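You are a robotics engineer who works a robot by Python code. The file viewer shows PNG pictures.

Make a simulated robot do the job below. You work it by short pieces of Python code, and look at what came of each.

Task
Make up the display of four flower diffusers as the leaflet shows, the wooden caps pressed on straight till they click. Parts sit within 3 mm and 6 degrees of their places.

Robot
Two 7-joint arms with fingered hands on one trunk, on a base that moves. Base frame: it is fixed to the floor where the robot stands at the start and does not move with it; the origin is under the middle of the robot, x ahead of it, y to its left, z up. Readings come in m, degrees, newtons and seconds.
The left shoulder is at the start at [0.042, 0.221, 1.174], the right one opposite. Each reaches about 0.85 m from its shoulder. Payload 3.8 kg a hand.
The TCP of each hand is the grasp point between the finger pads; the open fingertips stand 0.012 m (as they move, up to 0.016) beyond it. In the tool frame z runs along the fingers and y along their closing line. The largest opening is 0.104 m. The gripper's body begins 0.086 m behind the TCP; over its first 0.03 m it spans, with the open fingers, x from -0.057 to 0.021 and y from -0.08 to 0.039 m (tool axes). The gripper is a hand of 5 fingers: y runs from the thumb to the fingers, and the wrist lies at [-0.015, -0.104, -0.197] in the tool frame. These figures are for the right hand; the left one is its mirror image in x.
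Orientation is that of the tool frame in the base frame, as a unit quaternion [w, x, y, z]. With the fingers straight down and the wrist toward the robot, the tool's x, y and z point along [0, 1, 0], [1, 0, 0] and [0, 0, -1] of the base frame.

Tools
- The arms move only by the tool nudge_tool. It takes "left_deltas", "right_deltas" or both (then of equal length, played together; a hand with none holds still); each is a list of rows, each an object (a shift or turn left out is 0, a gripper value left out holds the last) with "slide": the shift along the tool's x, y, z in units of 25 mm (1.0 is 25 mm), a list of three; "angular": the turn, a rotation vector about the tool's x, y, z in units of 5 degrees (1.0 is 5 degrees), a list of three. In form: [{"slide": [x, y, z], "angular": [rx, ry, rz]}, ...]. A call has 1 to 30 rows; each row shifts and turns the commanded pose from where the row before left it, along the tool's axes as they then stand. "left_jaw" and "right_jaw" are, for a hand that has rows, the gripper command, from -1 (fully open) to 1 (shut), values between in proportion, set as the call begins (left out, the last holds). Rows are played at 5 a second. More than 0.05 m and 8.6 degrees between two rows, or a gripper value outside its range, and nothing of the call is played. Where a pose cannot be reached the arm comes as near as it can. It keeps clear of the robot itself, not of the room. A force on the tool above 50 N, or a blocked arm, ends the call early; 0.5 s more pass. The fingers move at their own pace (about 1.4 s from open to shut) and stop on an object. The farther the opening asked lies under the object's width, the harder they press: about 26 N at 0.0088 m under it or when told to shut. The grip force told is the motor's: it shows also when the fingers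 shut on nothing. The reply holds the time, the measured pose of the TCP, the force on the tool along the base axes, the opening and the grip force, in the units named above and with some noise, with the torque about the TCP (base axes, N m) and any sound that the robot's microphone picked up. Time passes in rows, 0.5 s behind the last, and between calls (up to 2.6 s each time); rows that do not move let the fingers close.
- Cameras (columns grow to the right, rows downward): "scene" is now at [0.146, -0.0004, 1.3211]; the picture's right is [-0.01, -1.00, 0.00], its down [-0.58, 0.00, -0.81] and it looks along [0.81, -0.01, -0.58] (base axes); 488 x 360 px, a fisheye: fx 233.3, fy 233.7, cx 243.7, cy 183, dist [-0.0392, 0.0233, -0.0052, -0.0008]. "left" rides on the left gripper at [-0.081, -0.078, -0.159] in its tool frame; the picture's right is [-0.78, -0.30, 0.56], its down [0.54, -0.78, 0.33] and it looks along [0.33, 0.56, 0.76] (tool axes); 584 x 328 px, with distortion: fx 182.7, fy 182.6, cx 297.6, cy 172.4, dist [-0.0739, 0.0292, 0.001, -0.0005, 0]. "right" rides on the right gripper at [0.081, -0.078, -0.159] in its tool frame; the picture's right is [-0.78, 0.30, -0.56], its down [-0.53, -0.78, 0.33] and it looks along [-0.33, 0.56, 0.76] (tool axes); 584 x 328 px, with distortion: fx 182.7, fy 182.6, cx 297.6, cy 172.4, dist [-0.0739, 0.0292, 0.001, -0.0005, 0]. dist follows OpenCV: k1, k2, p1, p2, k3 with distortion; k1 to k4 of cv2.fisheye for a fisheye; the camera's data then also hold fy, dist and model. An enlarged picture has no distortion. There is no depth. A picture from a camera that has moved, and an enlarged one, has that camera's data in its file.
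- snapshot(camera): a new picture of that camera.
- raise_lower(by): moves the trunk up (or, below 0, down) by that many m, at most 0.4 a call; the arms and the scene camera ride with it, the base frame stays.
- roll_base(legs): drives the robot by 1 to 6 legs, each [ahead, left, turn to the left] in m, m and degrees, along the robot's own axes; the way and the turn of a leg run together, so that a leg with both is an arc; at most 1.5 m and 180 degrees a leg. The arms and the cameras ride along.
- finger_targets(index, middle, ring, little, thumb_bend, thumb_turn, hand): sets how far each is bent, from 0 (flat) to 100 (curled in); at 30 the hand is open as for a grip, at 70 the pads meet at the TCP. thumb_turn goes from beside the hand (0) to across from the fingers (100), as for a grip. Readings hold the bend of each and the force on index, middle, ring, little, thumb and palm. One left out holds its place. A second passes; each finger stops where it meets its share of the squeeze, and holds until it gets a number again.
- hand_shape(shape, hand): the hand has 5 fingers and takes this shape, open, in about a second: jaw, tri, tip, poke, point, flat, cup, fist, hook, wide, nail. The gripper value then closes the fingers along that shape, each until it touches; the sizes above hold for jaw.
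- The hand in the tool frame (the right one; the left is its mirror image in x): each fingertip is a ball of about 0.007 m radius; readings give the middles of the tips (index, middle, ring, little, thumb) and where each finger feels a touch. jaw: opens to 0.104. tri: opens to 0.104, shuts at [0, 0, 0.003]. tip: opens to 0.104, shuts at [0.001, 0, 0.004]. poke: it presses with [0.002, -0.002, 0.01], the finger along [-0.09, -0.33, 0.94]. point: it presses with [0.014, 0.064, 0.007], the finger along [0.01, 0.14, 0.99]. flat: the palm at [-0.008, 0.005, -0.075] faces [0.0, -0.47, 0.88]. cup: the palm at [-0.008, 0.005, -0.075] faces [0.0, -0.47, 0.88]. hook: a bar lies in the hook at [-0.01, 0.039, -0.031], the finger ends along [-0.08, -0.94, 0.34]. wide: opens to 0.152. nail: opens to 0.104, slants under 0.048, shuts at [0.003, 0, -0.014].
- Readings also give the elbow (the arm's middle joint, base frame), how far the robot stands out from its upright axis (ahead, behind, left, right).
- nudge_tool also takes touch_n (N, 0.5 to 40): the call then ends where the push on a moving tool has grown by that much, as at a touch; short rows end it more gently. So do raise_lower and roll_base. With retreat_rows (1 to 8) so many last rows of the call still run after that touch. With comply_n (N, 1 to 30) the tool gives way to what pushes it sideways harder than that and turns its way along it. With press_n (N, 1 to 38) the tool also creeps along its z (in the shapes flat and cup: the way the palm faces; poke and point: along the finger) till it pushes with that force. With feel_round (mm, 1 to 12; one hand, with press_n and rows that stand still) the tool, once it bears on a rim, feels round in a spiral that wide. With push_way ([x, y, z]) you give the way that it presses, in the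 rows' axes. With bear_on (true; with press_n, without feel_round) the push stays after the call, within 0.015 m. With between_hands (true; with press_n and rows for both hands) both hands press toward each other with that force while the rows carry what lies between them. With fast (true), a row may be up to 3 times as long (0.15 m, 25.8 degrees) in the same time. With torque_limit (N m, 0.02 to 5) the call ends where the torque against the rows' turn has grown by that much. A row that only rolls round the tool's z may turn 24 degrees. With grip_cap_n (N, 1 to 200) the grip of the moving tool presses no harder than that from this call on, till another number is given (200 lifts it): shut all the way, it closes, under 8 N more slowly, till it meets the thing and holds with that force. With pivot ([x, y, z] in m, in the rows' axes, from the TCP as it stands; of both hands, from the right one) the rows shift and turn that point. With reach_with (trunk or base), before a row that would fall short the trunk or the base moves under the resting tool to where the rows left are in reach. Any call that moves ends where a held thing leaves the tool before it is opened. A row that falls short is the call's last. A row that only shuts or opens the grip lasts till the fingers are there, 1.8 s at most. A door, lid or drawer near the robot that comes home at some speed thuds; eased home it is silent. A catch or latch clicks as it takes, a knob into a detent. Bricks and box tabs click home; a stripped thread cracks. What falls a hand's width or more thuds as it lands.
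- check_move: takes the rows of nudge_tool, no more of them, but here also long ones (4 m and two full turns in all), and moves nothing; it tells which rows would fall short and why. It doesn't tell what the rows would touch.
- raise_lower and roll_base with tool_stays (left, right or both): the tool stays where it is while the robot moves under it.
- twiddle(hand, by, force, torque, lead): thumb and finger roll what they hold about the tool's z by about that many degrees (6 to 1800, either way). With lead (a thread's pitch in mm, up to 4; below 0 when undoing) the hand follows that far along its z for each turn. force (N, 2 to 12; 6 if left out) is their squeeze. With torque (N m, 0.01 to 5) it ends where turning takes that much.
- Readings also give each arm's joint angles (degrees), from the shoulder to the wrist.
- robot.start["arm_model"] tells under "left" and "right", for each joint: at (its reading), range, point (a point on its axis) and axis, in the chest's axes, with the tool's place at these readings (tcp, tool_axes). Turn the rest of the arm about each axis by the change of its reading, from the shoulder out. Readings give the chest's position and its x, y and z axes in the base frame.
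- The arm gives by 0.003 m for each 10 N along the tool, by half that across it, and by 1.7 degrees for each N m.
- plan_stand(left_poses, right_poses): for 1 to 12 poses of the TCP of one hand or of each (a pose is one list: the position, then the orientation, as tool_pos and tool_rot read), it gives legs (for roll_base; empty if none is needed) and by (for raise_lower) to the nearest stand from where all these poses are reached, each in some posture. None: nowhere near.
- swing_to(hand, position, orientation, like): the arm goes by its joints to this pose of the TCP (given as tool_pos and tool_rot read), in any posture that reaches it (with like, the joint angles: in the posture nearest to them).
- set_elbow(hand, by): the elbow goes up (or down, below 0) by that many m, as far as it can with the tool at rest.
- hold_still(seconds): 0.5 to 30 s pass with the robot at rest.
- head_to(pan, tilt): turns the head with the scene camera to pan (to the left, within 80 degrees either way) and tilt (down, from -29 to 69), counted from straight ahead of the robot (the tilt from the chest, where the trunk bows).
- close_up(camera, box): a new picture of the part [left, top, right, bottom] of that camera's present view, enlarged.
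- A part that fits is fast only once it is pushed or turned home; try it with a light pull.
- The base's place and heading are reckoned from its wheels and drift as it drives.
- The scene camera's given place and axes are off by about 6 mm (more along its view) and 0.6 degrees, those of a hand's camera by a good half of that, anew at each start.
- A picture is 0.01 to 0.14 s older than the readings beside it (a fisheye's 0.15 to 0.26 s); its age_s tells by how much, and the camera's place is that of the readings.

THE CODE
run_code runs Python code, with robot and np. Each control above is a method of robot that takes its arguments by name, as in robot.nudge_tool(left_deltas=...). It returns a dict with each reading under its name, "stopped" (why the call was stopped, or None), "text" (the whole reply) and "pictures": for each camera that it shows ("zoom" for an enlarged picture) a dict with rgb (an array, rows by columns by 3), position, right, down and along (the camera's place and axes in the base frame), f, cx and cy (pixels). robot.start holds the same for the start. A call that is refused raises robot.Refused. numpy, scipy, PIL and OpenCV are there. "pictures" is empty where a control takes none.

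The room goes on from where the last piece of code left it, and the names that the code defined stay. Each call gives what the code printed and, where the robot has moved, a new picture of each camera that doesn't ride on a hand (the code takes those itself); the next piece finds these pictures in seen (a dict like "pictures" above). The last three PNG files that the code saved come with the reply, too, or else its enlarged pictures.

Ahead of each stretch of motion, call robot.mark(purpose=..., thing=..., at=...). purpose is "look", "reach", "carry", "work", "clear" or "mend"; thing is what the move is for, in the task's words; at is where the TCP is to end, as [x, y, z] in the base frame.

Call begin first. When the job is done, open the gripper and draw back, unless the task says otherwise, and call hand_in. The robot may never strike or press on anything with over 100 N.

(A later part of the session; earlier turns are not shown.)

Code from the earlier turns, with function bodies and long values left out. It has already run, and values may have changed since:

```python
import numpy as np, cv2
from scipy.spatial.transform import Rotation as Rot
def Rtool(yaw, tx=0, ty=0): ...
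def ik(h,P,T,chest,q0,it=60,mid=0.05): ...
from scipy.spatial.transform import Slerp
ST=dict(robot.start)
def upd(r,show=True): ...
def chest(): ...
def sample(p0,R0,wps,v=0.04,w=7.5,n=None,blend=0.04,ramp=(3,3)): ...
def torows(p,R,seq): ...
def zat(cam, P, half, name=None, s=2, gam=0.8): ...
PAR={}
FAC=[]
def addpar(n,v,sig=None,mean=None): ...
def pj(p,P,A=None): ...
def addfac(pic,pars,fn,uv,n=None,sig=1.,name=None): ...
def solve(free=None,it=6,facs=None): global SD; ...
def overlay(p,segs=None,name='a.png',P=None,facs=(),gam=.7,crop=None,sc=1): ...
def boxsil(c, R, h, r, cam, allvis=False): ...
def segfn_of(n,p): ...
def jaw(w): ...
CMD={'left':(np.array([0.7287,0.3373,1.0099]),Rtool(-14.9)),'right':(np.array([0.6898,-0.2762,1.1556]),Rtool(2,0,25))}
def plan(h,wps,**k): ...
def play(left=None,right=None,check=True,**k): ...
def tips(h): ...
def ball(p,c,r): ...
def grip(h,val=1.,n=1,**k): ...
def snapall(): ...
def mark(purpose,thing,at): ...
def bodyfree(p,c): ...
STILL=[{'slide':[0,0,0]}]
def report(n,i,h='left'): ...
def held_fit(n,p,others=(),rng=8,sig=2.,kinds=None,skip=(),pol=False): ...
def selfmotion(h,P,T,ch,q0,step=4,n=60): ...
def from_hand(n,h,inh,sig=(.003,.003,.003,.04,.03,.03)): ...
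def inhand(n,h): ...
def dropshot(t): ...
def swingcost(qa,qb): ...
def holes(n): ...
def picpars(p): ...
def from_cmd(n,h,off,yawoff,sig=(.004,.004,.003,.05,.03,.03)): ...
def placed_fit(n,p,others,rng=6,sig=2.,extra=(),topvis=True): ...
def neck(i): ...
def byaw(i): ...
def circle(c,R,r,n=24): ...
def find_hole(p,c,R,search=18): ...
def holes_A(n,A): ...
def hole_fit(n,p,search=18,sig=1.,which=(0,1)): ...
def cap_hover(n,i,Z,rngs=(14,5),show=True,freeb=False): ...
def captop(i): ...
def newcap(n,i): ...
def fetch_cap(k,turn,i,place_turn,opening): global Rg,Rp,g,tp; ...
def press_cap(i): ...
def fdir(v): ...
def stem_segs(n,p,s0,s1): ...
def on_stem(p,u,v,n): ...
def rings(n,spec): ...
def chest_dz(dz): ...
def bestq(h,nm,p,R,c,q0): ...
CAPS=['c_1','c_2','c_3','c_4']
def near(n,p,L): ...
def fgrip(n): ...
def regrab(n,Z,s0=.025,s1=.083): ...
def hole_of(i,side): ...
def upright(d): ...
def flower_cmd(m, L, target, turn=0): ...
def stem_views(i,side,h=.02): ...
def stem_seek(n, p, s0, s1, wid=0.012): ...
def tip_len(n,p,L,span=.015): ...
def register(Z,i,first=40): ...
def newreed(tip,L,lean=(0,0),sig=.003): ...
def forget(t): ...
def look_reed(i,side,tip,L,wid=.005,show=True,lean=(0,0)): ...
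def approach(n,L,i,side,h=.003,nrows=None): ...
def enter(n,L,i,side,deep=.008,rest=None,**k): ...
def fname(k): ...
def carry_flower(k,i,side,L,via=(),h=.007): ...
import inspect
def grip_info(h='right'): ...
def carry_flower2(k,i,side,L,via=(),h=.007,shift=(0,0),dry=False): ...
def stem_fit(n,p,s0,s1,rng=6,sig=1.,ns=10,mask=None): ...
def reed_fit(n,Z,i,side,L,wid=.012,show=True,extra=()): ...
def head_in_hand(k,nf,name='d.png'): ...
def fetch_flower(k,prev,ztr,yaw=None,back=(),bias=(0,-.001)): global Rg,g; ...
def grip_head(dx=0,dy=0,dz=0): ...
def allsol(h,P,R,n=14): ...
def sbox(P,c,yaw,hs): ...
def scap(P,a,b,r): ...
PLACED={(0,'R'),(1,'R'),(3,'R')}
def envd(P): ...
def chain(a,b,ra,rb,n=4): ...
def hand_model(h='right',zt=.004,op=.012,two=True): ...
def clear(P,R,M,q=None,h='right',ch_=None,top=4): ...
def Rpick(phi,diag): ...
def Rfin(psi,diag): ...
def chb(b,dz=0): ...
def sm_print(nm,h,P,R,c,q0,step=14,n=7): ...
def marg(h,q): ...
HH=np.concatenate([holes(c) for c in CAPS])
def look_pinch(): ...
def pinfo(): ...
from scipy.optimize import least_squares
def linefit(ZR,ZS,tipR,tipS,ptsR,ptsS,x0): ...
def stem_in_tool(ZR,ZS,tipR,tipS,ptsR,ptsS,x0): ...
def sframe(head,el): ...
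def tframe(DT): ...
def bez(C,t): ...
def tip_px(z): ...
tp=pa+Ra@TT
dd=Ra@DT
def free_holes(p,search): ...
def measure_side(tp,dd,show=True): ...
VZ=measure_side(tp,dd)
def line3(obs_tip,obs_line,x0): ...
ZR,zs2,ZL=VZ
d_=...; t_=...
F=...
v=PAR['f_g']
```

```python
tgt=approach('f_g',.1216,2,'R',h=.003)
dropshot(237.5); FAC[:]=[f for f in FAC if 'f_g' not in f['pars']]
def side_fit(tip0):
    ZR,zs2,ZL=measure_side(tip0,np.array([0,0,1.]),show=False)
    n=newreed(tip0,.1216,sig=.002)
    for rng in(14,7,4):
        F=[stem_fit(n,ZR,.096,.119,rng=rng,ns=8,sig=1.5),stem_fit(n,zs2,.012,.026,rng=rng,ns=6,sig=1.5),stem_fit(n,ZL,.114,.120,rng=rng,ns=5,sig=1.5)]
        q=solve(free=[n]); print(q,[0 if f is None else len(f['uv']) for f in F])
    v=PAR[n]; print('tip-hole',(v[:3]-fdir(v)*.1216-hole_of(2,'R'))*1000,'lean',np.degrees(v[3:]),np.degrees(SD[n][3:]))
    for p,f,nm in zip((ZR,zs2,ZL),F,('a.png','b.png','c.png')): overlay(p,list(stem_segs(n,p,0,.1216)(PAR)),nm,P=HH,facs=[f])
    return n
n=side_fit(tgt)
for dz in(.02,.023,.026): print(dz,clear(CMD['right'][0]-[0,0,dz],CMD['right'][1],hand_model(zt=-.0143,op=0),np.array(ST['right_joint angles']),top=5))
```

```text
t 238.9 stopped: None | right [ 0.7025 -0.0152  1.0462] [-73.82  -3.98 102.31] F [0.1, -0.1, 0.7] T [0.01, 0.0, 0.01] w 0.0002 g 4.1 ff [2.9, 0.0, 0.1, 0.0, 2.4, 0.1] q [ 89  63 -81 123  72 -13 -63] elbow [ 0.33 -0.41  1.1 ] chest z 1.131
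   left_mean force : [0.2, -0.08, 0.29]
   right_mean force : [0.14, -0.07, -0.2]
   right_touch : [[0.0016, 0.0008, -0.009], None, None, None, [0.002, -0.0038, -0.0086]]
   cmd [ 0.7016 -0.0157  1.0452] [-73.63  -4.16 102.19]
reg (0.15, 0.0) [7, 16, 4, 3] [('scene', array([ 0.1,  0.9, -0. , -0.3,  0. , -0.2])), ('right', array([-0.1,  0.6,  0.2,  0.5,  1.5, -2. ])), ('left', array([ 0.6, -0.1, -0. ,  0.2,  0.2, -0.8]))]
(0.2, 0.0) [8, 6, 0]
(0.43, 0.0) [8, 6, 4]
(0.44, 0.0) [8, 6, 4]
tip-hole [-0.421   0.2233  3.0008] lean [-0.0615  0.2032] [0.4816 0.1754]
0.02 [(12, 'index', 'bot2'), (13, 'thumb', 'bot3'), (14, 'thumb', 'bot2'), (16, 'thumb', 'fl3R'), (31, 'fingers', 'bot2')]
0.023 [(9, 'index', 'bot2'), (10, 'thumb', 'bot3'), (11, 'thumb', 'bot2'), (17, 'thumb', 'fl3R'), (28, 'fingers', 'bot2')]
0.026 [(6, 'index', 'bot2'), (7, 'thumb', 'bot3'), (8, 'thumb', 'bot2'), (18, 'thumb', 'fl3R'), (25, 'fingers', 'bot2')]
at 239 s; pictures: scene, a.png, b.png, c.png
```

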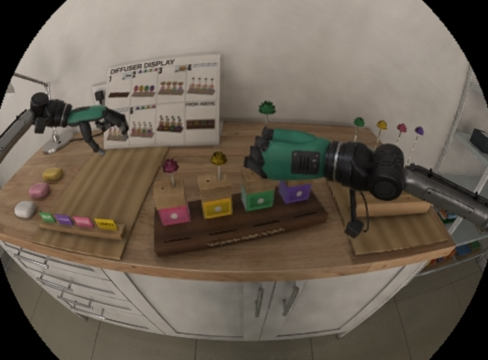

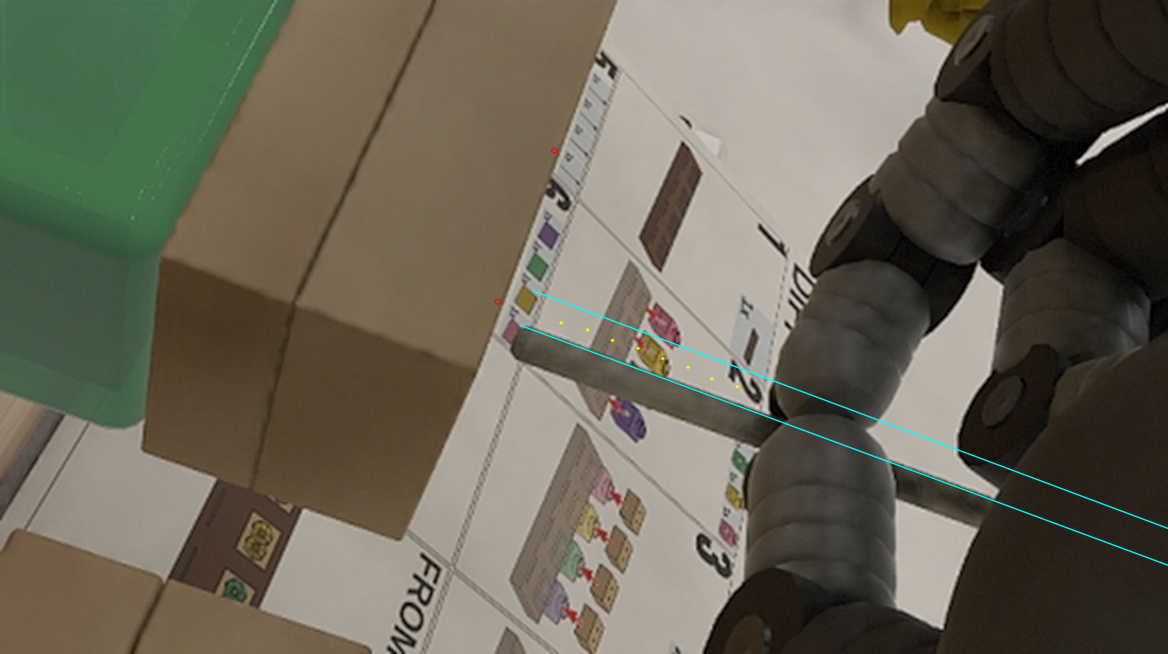

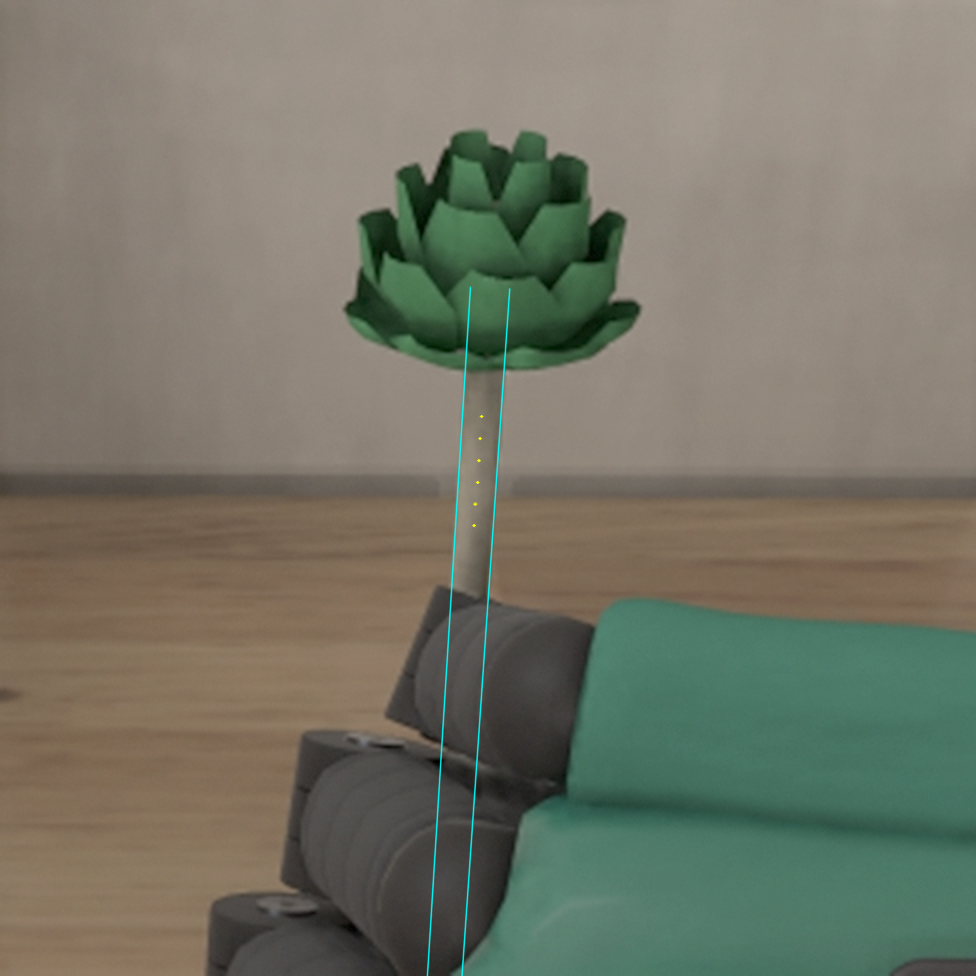

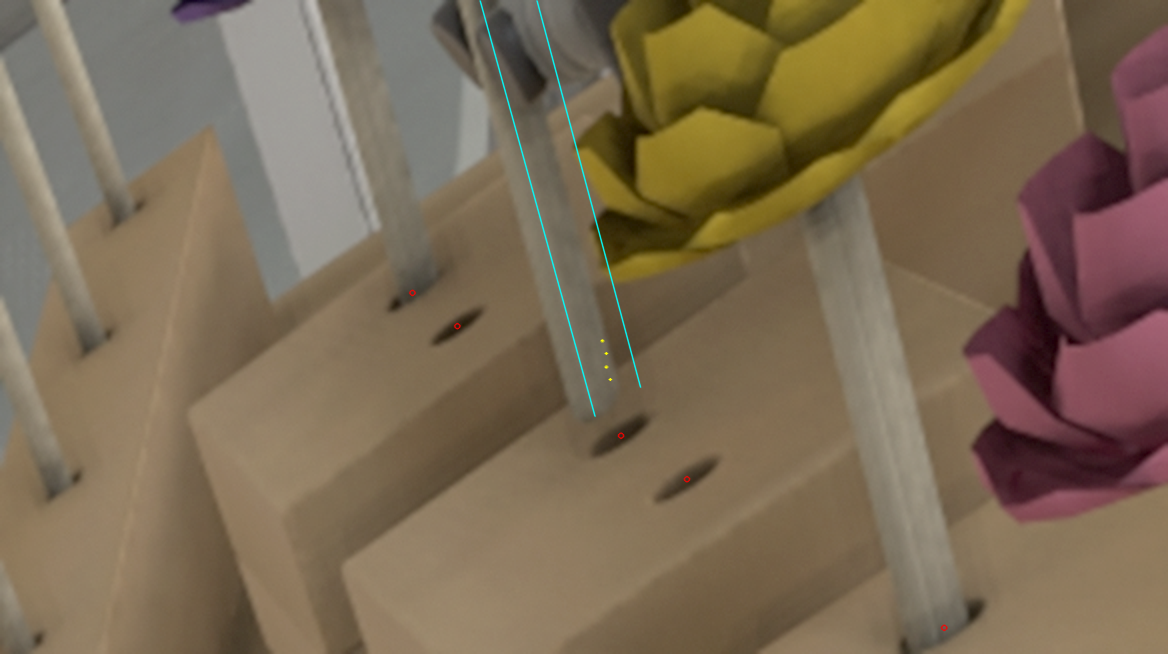

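```python
dropshot(238.9); FAC[:]=[f for f in FAC if n not in f['pars']]
c=hole_of(2,'R')+[0,0,.012]
ZR,ZS,ZL=[zat(cm,c,w) for cm,w in(('right',.035),('scene',.045),('left',.035))]
zs2=zat('scene',tgt+[0,0,.1],.03); zs3=zat('scene',hole_of(1,'L'),.045); zr2=zat('right',hole_of(2,'R')+[-.01,-.03,-.015],.07)
shots=list({picpars(p)[1] for p in(ZR,ZS,ZL)})
for search in(30,10):
    free_holes(ZL,search); free_holes(zs3,search); solve(free=shots,it=4)
C=np.unique(np.round(segfn_of(CAPS[2],ZR)(PAR)[:12].reshape(-1,3),5),axis=0); U=pj(ZR,C); man=np.array([(476,367),(403,540),(163,256),(143,450)],float)
J=[int(np.argmin(np.linalg.norm(U-m,axis=1))) for m in man]; print(U[J],C[J])
fm=addfac(ZR,[],lambda A,Q=C[J].copy():Q,man,sig=3.,name='man'); print(solve(free=shots,it=5))
for rng in(8,4):
    F=[held_fit(CAPS[j],p,near(CAPS[j],p,CAPS),rng=rng,sig=2,kinds=(1,2)) for p,j in((ZR,2),(zr2,2),(zr2,3),(zr2,1))]; q=solve(free=shots,it=4)
print('reg',q,[0 if f is None else len(f['uv']) for f in F],[(s[1],np.round(PAR[s]*1000,1)) for s in shots],pj(ZR,C[J]))
t_,d_=line3([(ZR,(518,343)),(ZL,(595,408))],[(ZR,[(760,428),(970,506)]),(ZL,[(575,325),(533,170)]),(zs2,[(482,416),(474,526)])],np.r_[tgt,0,0])
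addpar('f_g',list(t_+d_*.1216)+[d_[0]/d_[2],d_[1]/d_[2]],[.002,.002,1e-6,.03,.03])
for rng in(7,4):
    F2=[stem_fit('f_g',ZR,.096,.119,rng=rng,ns=8,sig=1.5),stem_fit('f_g',zs2,.012,.028,rng=rng,ns=6,sig=1.5),stem_fit('f_g',ZL,.103,.120,rng=rng,ns=8,sig=1.5)]
    print(solve(free=['f_g']),[0 if f is None else len(f['uv']) for f in F2])
v=PAR['f_g']; print((v[:3]-fdir(v)*.1216-hole_of(2,'R'))*1000,np.degrees(v[3:]))
overlay(ZR,list(stem_segs('f_g',ZR,0,.1216)(PAR)),'a.png',P=np.r_[HH,C],facs=[F2[0],F[0]]); overlay(ZL,list(stem_segs('f_g',ZL,0,.1216)(PAR)),'c.png',P=HH,facs=[F2[2]]);
```

```text
[[471.7055 327.2563]
 [390.1167 506.3994]
 [151.9843 209.7933]
 [131.7679 415.8808]] [[ 0.6726 -0.0379  1.0065]
 [ 0.7156 -0.0318  1.0062]
 [ 0.6724 -0.0381  0.977 ]
 [ 0.7156 -0.0318  0.977 ]]
(0.47, 0.0)
reg (0.29, 0.1) [18, 24, 13, 9] [('scene', array([ 0. ,  0.9,  0.2, -0.2,  0.1, -0.2])), ('right', array([-0.5,  0.4,  1.2, -3.6,  1.4, -2.3])), ('left', array([ 0.7, -0.1,  0.1,  0.2,  0.2, -0.8]))] [[463.0629 354.9566]
 [384.1375 526.6183]
 [149.5153 240.568 ]
 [129.8545 437.9208]]
[-5.4 -3.9 -0.8 -5.5 -0.1  2.1  1.8  2.   0.3 -1.2] tip-hole [ 1.0441 -0.9224  5.0461] lean [-0.1796  0.6545]
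(0.19, 0.0) [3, 6, 8]
(0.08, 0.0) [8, 6, 8]
[1.1689 0.2839 5.0396] [-0.321   0.0824]
at 239 s; pictures: a.png, c.png
```

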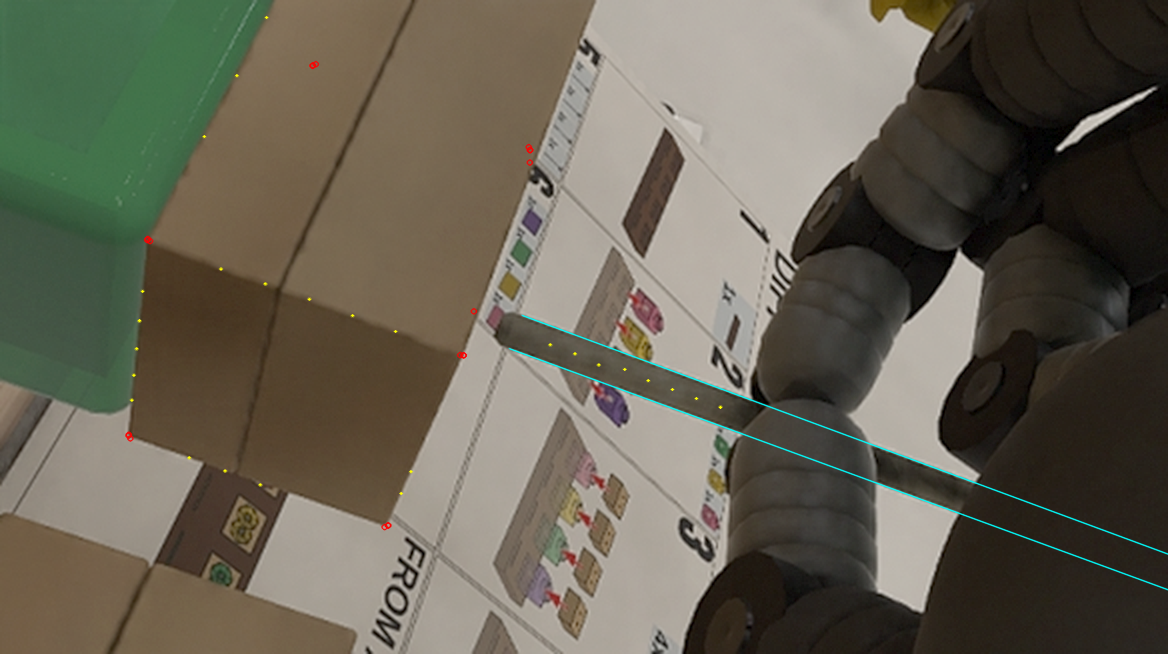

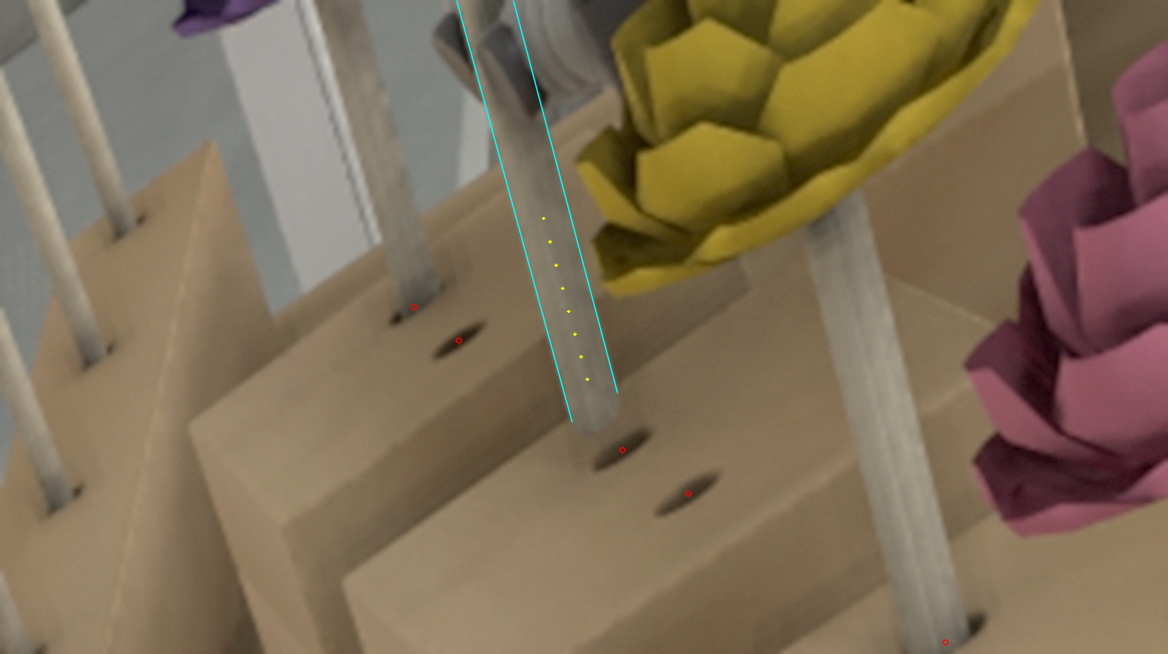

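```python
FAC[:]=[f for f in FAC if f['name']!='man']; solve(free=shots+['f_g']); v=PAR['f_g']; tip=v[:3]-fdir(v)*.1233; off=tip-hole_of(2,'R'); print(off*1000,np.degrees(v[3:]))
p0,R0_=CMD['right']; c=np.r_[-off[:2]*1.15,0]; z0=p0[2]-off[2]
zs=[0,.0005,.002,.004,.006,.0085,.0115,.015,.019,.0225,off[2]+.0215]
r=play(right=torows(p0,R0_,[(p0+c-[0,0,z],R0_) for z in zs])+STILL*2,touch_n=1.3); pinfo(); print('depth',(z0-CMD['right'][0][2])*1000)
dropshot(238.9); snapall(); zat('left',hole_of(2,'R')+[0,0,.01],.035,'a.png'); zat('right',hole_of(2,'R')+[0,0,.01],.035,'b.png');
```

```text
[1.1754 0.2523 3.3396] [-0.3139  0.1004]
t 241.6 stopped: None | right [ 0.7014 -0.0156  1.0202] [-73.82  -3.98 102.31] F [-0.3, -0.5, 0.2] T [-0.01, 0.0, -0.01] w 0.0002 g 4.0 ff [3.0, 0.0, 0.0, 0.1, 2.4, 0.0] q [ 85  63 -82 123  68 -10 -62] elbow [ 0.33 -0.41  1.09] chest z 1.131
   left_mean force : [0.33, -0.21, 0.4]
   right_mean force : [0.03, 0.1, 0.38]
   right_touch : [[0.0018, 0.0014, -0.0079], None, None, None, [0.0024, -0.0028, -0.0089]]
   cmd [ 0.7003 -0.016   1.0204] [-73.63  -4.16 102.19]
  w 0.0002 g 4.0 ff [3.0, 0.0, 0.0, 0.1, 2.4, 0.0] tips [[0.004, 0.0056, -0.0134], [0.003, -0.0088, -0.0146]] touch [[0.0018, 0.0014, -0.0079], None, None, None, [0.0024, -0.0028, -0.0089]]
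depth 21.500000000000075
at 242 s; pictures: scene, a.png, b.png
```

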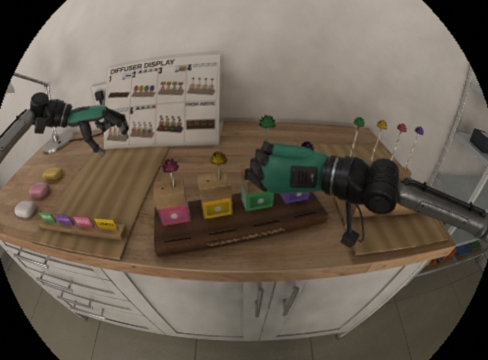

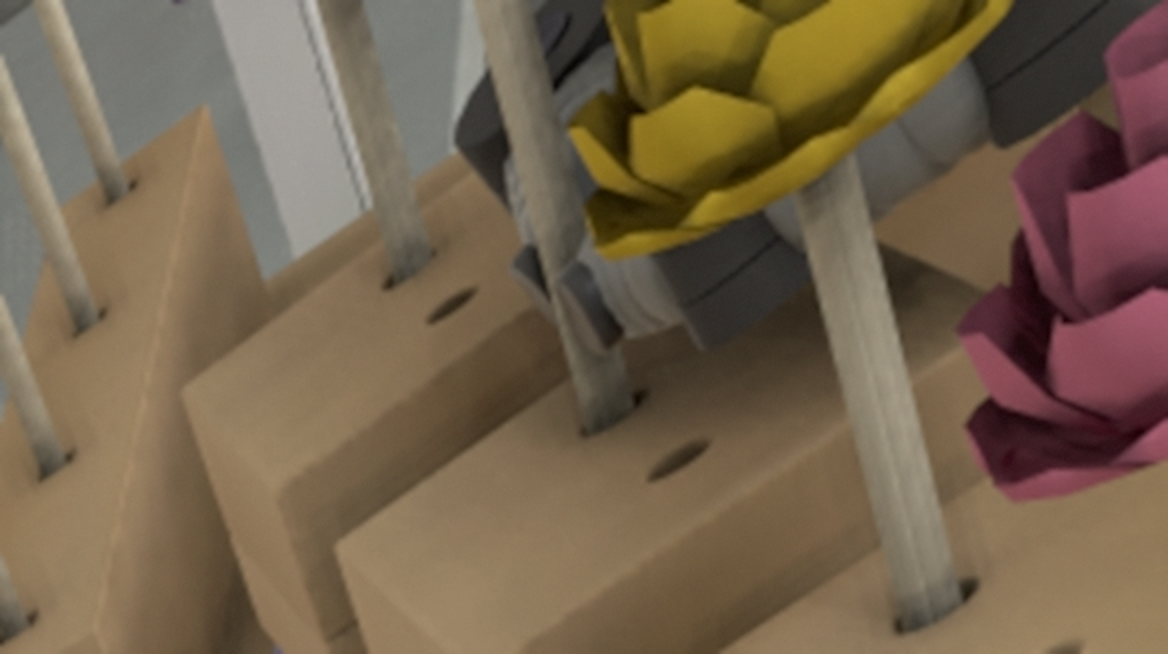

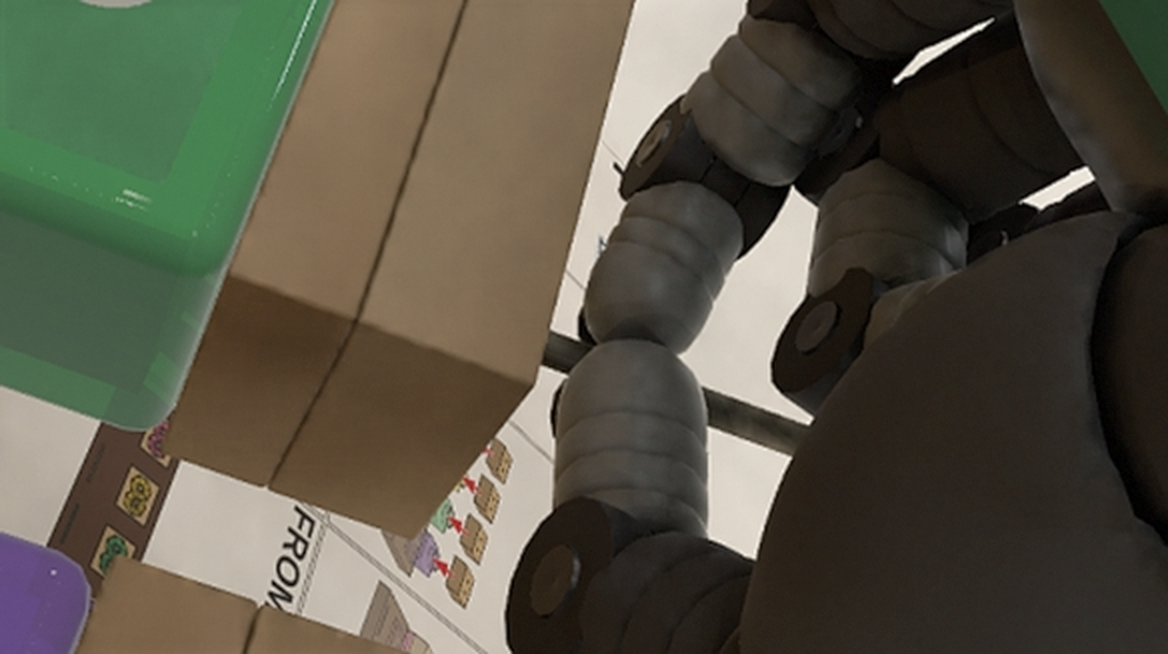

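```python
FY=-5
p0,R0_=CMD['right']; back=-np.array([np.cos(np.radians(12)),np.sin(np.radians(12)),0])
Pm=np.array([.655,-.14,1.15])
seq=sample(p0,R0_,[(p0+back*.05+[0,0,.004],R0_,.025),(Pm,Rtool(FY))],v=.03,w=8.,ramp=(2,2))
PLACED.add((2,'R')); q=np.array(ST['right_joint angles']); M=hand_model(zt=-.0143,op=.014)
for j,(P,R) in enumerate(seq):
    q,e,a,el=ik('right',P,R,chest(),q,it=20,mid=0)
    if j%2: print(j,np.round(P,3),np.round(q).astype(int),round(e,1),clear(P,R,M,q,top=3))
rows=STILL*3+torows(p0,R0_,seq); c=robot.check_move(right_deltas=rows); print(len(rows),c['text'][:200])
```

```text
1 [ 0.66  -0.027  1.027] [ 76  70 -72 133  55 -14 -48] 0.0 [(25, 'index', 'bot2'), (25, 'thumb', 'bot2'), (28, 'index', 'fl2R')]
3 [ 0.652 -0.043  1.043] [ 66  69 -58 138  41 -28 -21] 0.0 [(31, 'index', 'fl2R'), (43, 'thumb', 'fl2R'), (46, 'index', 'bot2')]
5 [ 0.652 -0.058  1.059] [ 67  66 -52 140  39 -42  -5] 0.0 [(35, 'index', 'fl2R'), (51, 'fingers', 'fl2R'), (51, 'thumb', 'fl3R')]
7 [ 0.653 -0.072  1.075] [ 71  62 -49 139  42 -58   6] 0.0 [(45, 'index', 'fl2R'), (53, 'thumb', 'fl3R'), (57, 'index', 'fl3R')]
9 [ 0.653 -0.086  1.091] [ 76  56 -47 136  47 -72  16] 0.0 [(57, 'index', 'fl3R'), (60, 'thumb', 'fl3R'), (61, 'index', 'fl2R')]
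11 [ 0.654 -0.101  1.106] [ 81  51 -45 130  52 -85  25] 0.0 [(63, 'index', 'fl3R'), (71, 'thumb', 'fl3R'), (82, 'index', 'fl2R')]
13 [ 0.654 -0.115  1.122] [ 86  47 -44 123  56 -96  34] 0.0 [(74, 'index', 'fl3R'), (84, 'thumb', 'fl3R'), (96, 'fingers', 'fl3R')]
15 [ 0.655 -0.129  1.138] [  91   43  -43  114   60 -106   42] 0.0 [(89, 'index', 'fl3R'), (100, 'thumb', 'fl3R'), (111, 'fingers', 'fl3R')]
17 [ 0.655 -0.14   1.15 ] [  93   40  -43  107   63 -112   47] 0.0 [(102, 'index', 'fl3R'), (113, 'thumb', 'fl3R'), (124, 'fingers', 'fl3R')]
21 every row is in reach
right fingertips at the last pose, as now bent (base frame): [[0.662, -0.137, 1.164], [0.652, -0.149, 1.205], [0.647, -0.164, 1.212], [0.645, -0.176, 1.218], [0.648, -0.136, 1.16
at 242 s; pictures: scene
```

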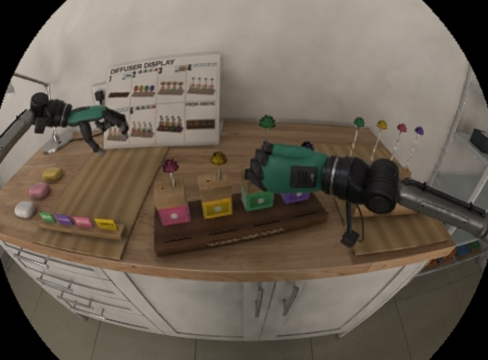

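```python
mark('clear','short green flower',p0+back*.05)
grip('right',jaw(.014),n=3); pinfo()
snapall(); c=hole_of(2,'R')+[0,0,.035]
for cam,nm in(('left','a.png'),('right','b.png')):
    z=zat(cam,c,.045); overlay(z,ball(z,hole_of(2,'R')+[0,0,.0443],.015)+ball(z,hole_of(3,'R')+[0,0,.0443],.015),nm)
```

```text
t 243.4 stopped: None | right [ 0.7013 -0.0156  1.0203] [-73.82  -3.98 102.31] F [0.7, 0.2, 0.7] T [-0.01, -0.03, 0.02] w 0.0143 g 0.0 ff [0.1, 0.1, 0.1, 0.0, 0.1, 0.1] q [ 85  63 -82 123  68 -10 -62] elbow [ 0.33 -0.41  1.09] chest z 1.131
   left_mean force : [0.11, 0.13, 0.02]
   right_mean force : [-0.12, 0.09, 0.08]
   cmd [ 0.7003 -0.016   1.0204] [-73.63  -4.16 102.19]
  w 0.0143 g 0.0 ff [0.1, 0.1, 0.1, 0.0, 0.1, 0.1] tips [[0.0029, 0.0137, -0.0135], [0.0034, -0.015, -0.0154]] touch [[0.0018, 0.0014, -0.0079], None, None, None, [0.0024, -0.0028, -0.0089]]
at 243 s; pictures: scene, a.png, b.png
```

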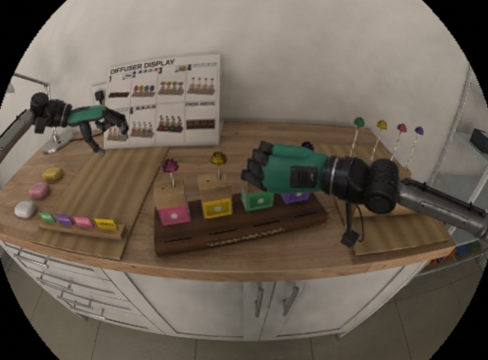

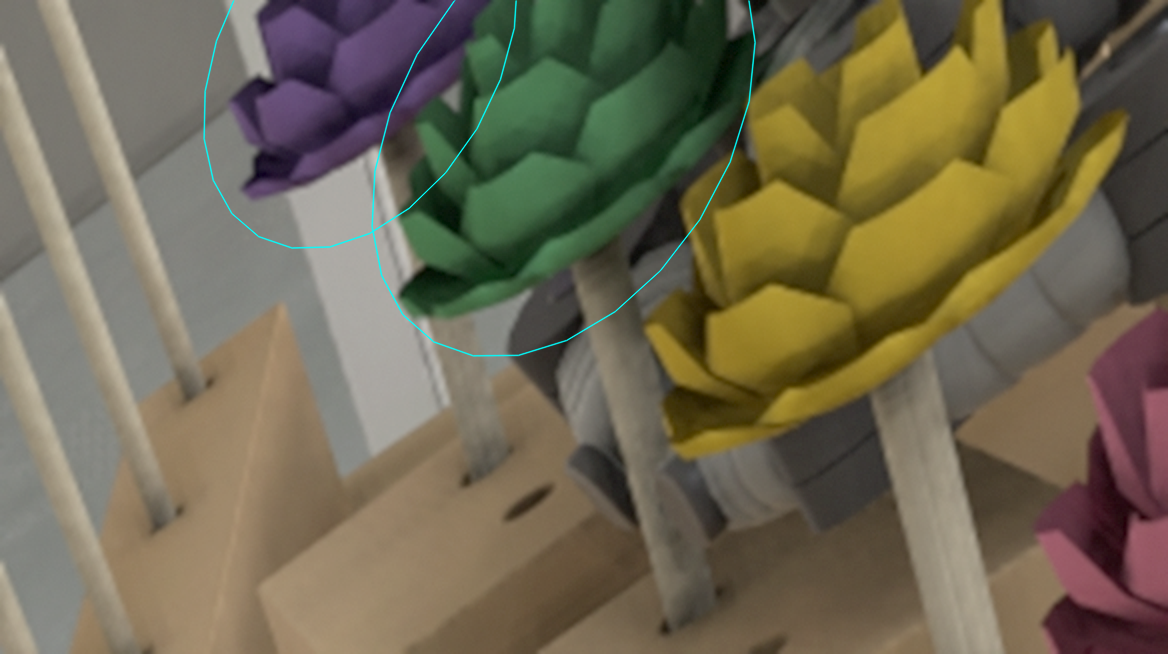

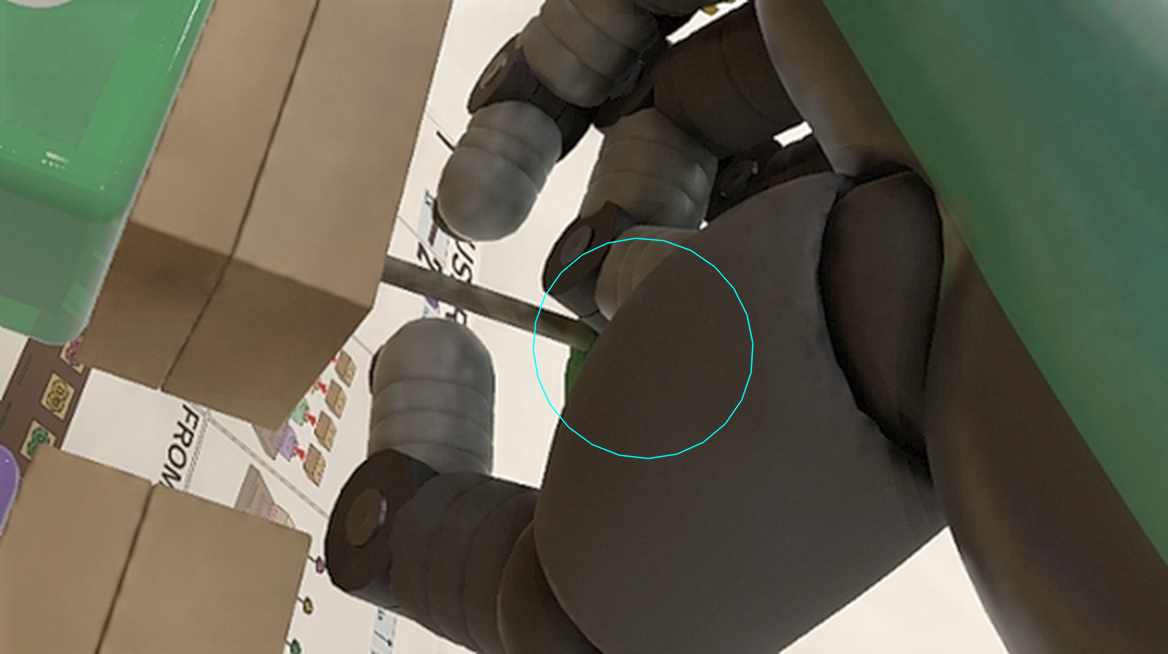

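```python
k='t_grn'; nf='f_'+k; Rg=Rtool(FY)
p0,R0_=CMD['right']; g=PAR[nf][:3]-Rg@np.array([.0008,0,.002]); Pa=np.r_[g[:2],1.135]
seq=sample(p0,R0_,[(p0+back*.05+[0,0,.004],R0_,.025),(np.array([.67,-.16,1.14]),Slerp([0,1],Rot.from_matrix([R0_,Rg]))(.85).as_matrix(),.06),(Pa,Rg)],v=.03,w=8.,ramp=(3,3))
q=np.array(ST['right_joint angles']); worst=[]
for j,(P,R) in enumerate(seq):
    q,e,a,el=ik('right',P,R,chest(),q,it=20,mid=0); worst.append(clear(P,R,M,q,top=1)[0])
print(len(seq),worst[2:]); assert min(w[0] for w in worst[3:])>20
mark('reach',fname(k),g)
play(right=torows(p0,R0_,seq))
r=upd(robot.hand_shape(shape='tri',hand='right')); print(ST['right_fingertips'])
o=head_in_hand(k,nf)
z=zat('scene',PAR[nf][:3]-[0,0.03,.03],.08); overlay(z,sum([rings('f_'+kk,[(.003,.015)])+list(stem_segs('f_'+kk,z,0,.124)(PAR)) for kk in('t_grn','t_yel','t_pink','t_pur')],[]),'a.png');
```

```text
20 [(31, 'index', 'fl2R'), (31, 'index', 'fl2R'), (31, 'index', 'fl2R'), (34, 'index', 'fl2R'), (40, 'index', 'fl2R'), (45, 'thumb', 'fl3R'), (46, 'index', 'fl3R'), (49, 'index', 'fl3R'), (55, 'index', 'fl3R'), (62, 'index', 'fl3R'), (71, 'index', 'fl3R'), (82, 'index', 'fl3R'), (95, 'index', 'fl3R'), (86, 'fingers', 't_grn'), (67, 'index', 't_grn'), (52, 'index', 't_grn'), (48, 'index', 't_grn'), (48, 'index', 't_grn')]
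t 247.8 stopped: None | right [ 0.7643 -0.2532  1.1357] [ 0.17 -0.15 -5.11] F [-0.4, 0.3, 0.1] T [0.0, 0.02, 0.02] w 0.0142 g 0.1 ff [0.1, 0.1, 0.1, 0.0, 0.1, 0.1] q [ 96  41 -47  78  59 -95  24] elbow [ 0.41 -0.35  1.13] chest z 1.133
   cmd [ 0.7648 -0.2538  1.135 ] [ 0.  0. -5.]
[[0.0071, 0.056, 0.004], [-0.01, 0.0533, 0.0044], [-0.025, -0.0071, -0.0549], [-0.0361, -0.009, -0.062], [0.001, -0.0582, 0.0019]]
head in tool mm [ 1.0122  0.0969 52.0011] world [ 0.7638 -0.2528]
at 252 s; pictures: scene, d.png, a.png
```

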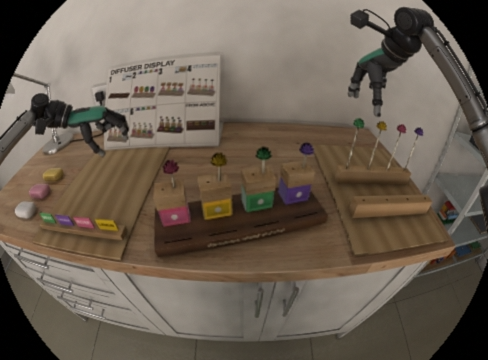

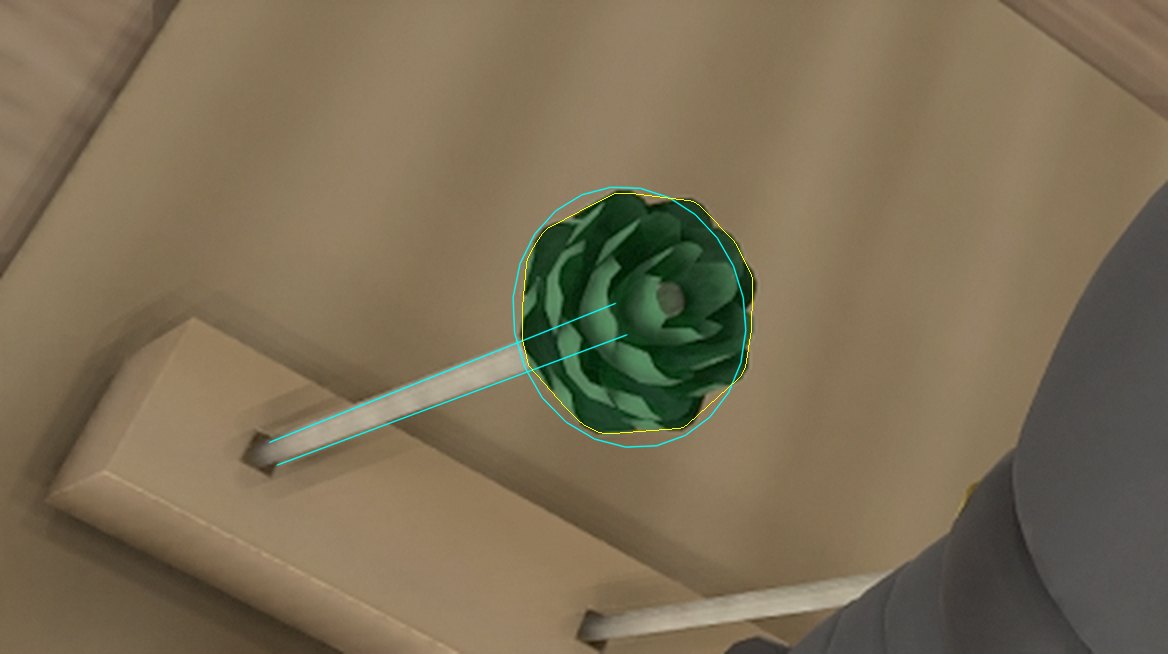

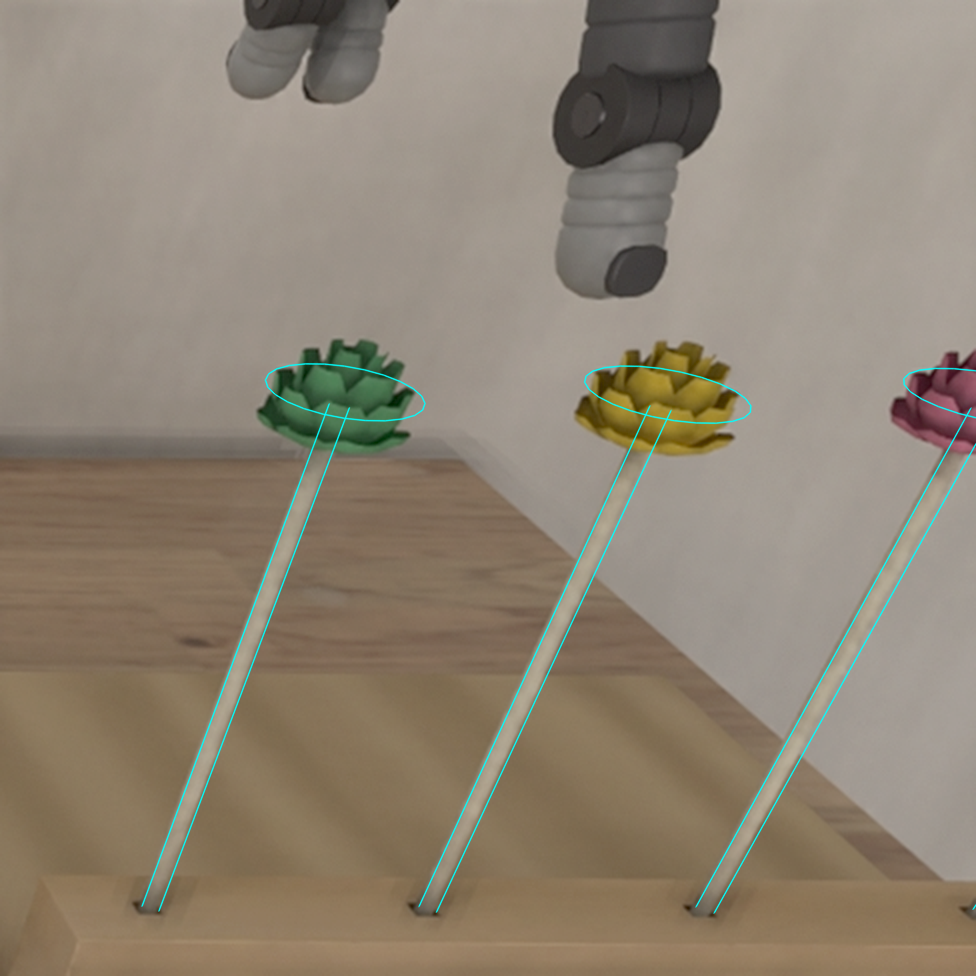

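```python
g=np.r_[g[:2],1.080]
play(right=plan('right',[(g,Rg)],n=6,ramp=(2,3))+STILL*2,right_jaw=jaw(.040),grip_cap_n=6)
print(ST['right_fingertips'],ST['right_bend']); o=head_in_hand(k,nf)
```

```text
t 255.5 stopped: None | right [ 0.7643 -0.2543  1.0799] [ 0.09 -0.24 -5.11] F [-0.2, -0.7, 0.1] T [0.02, 0.0, -0.01] w 0.0404 g 0.0 ff [0.0, 0.0, 0.0, 0.0, 0.0, 0.0] q [ 89  46 -49  85  59 -90  27] elbow [ 0.39 -0.36  1.11] chest z 1.134
   left_mean force : [0.25, -0.25, -0.14]
   right_mean force : [0.2, -0.34, -0.18]
   cmd [ 0.7648 -0.2538  1.08  ] [ 0.  0. -5.]
[[0.0097, 0.0257, 0.0032], [-0.0089, 0.0267, 0.0041], [-0.025, -0.0071, -0.0549], [-0.0361, -0.009, -0.062], [0.0004, -0.0276, 0.0027]] [55.0, 54.0, 95.0, 96.0, 54.0, 100.0]
head in tool mm [ 2.4579 -0.3303 -2.994 ] world [ 0.7632 -0.2511]
at 256 s; pictures: scene, d.png
```

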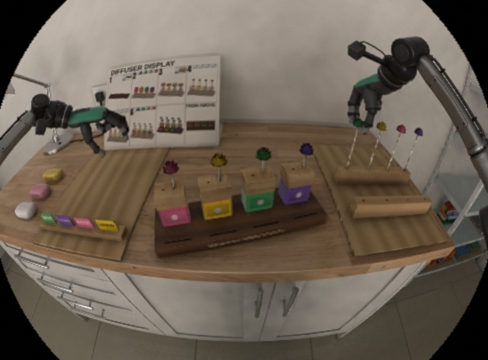

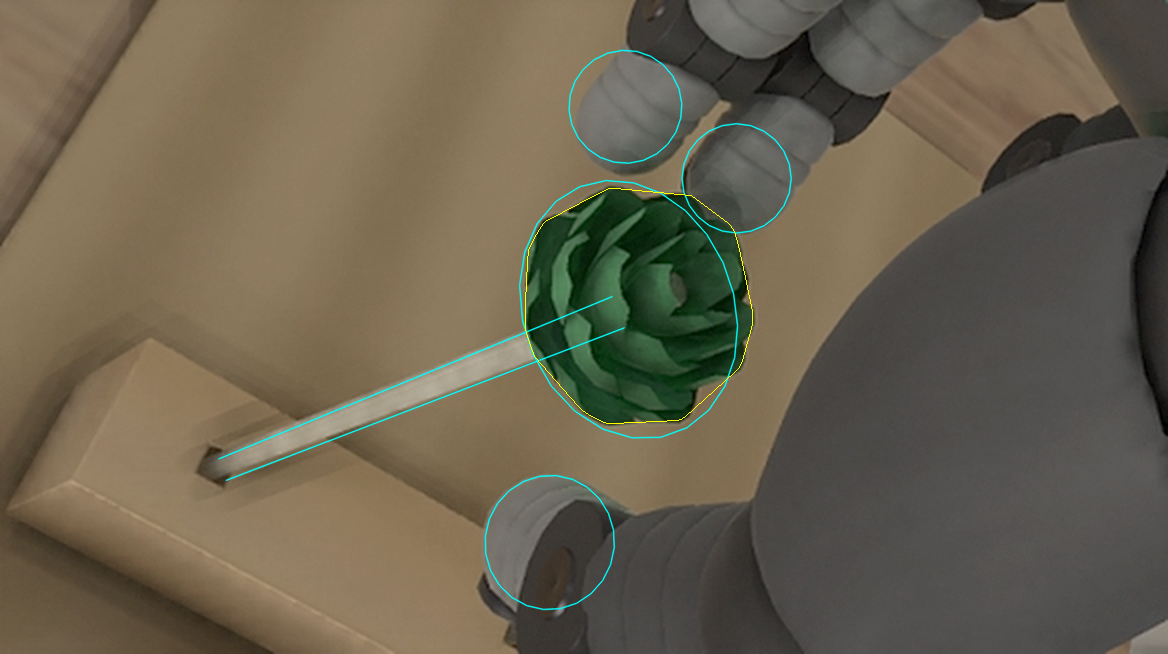

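```python
grip('right',jaw(.0185),n=4); print(ST['right_bend']); grip_info()
```

```text
t 257.6 stopped: None | right [ 0.7642 -0.2543  1.0802] [ 0.09 -0.24 -5.11] F [0.0, 0.1, 0.6] T [-0.02, 0.01, 0.02] w 0.0195 g 4.6 ff [2.8, 3.3, 0.0, 0.1, 5.6, 0.0] q [ 89  45 -49  85  59 -90  27] elbow [ 0.39 -0.36  1.11] chest z 1.134
   left_mean force : [-0.09, -0.08, -0.09]
   right_mean force : [0.11, 0.02, 0.25]
   right_touch : [[0.0069, 0.0117, 0.0038], [-0.0073, 0.012, 0.0056], None, None, [-0.0008, -0.0137, 0.0045]]
   cmd [ 0.7648 -0.2538  1.08  ] [ 0.  0. -5.]
[62.0, 62.0, 100.0, 100.0, 61.0, 100.0]
  finger 0 tip [ 8.5 17.2  4. ] touch [ 6.9 11.7  3.8] elev deg -2.0
  finger 1 tip [-9.8 17.1  4.8] touch [-7.3 12.   5.6] elev deg 8.0
  finger 4 tip [  0.2 -20.    2.6] touch [ -0.8 -13.7   4.5] elev deg 16.6
  centre mm [-0.4491  0.0607] r 13.765215398872009
at 258 s; pictures: scene
```

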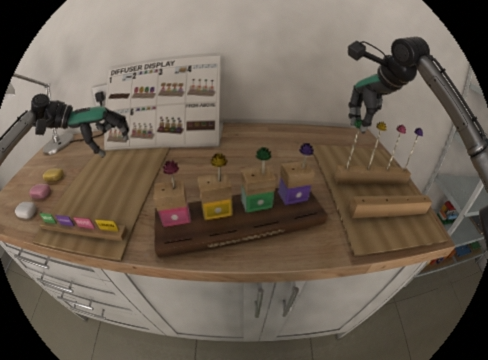

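```python
def grip_avg(n=3,h='right'):
    C=[ST[h+'_touch']]; T=[ST[h+'_fingertips']]
    for j in range(n): upd(robot.hold_still(seconds=.5)); C.append(ST[h+'_touch']); T.append(ST[h+'_fingertips'])
    C=np.array([[c[j] for j in(0,1,4)] for c in C]).mean(0); T=np.array(T)[:,[0,1,4]].mean(0); d=C-T
    print('tips',T*1000,'touch',C*1000,'elev',np.degrees(np.arcsin(d[:,2]/np.linalg.norm(d,axis=1))),ST[h+'_finger forces'],ST[h+'_width'])
grip_avg(2)
snapall(); z=zat('scene',PAR[nf][:3],.03); T=tips('right'); overlay(z,rings(nf,[(.0,.015)])+sum([ball(z,T[j],.007) for j in(0,1,4)],[]),'a.png'); print(T)
z=zat('left',PAR[nf][:3],.04); overlay(z,rings(nf,[(.0,.015)])+sum([ball(z,T[j],.007) for j in(0,1,4)],[]),'b.png');
```

```text
tips [[  8.6333  16.1333   3.7333]
 [ -8.9667  17.0667   4.2333]
 [  0.2    -20.       2.6   ]] touch [[  7.0667  11.2667   3.6667]
 [ -7.0333  12.0667   4.3333]
 [ -0.9667 -14.7      4.1333]] elev [-0.7471  1.0687 15.7773] [2.5, 3.7, 0.1, 0.0, 5.9, 0.0] 0.0203
[[ 0.7796 -0.2464  1.0776]
 [ 0.7794 -0.263   1.0773]
 [ 0.7565 -0.2781  1.145 ]
 [ 0.7552 -0.2904  1.1504]
 [ 0.7434 -0.2517  1.0785]]
at 259 s; pictures: scene, a.png, b.png
```

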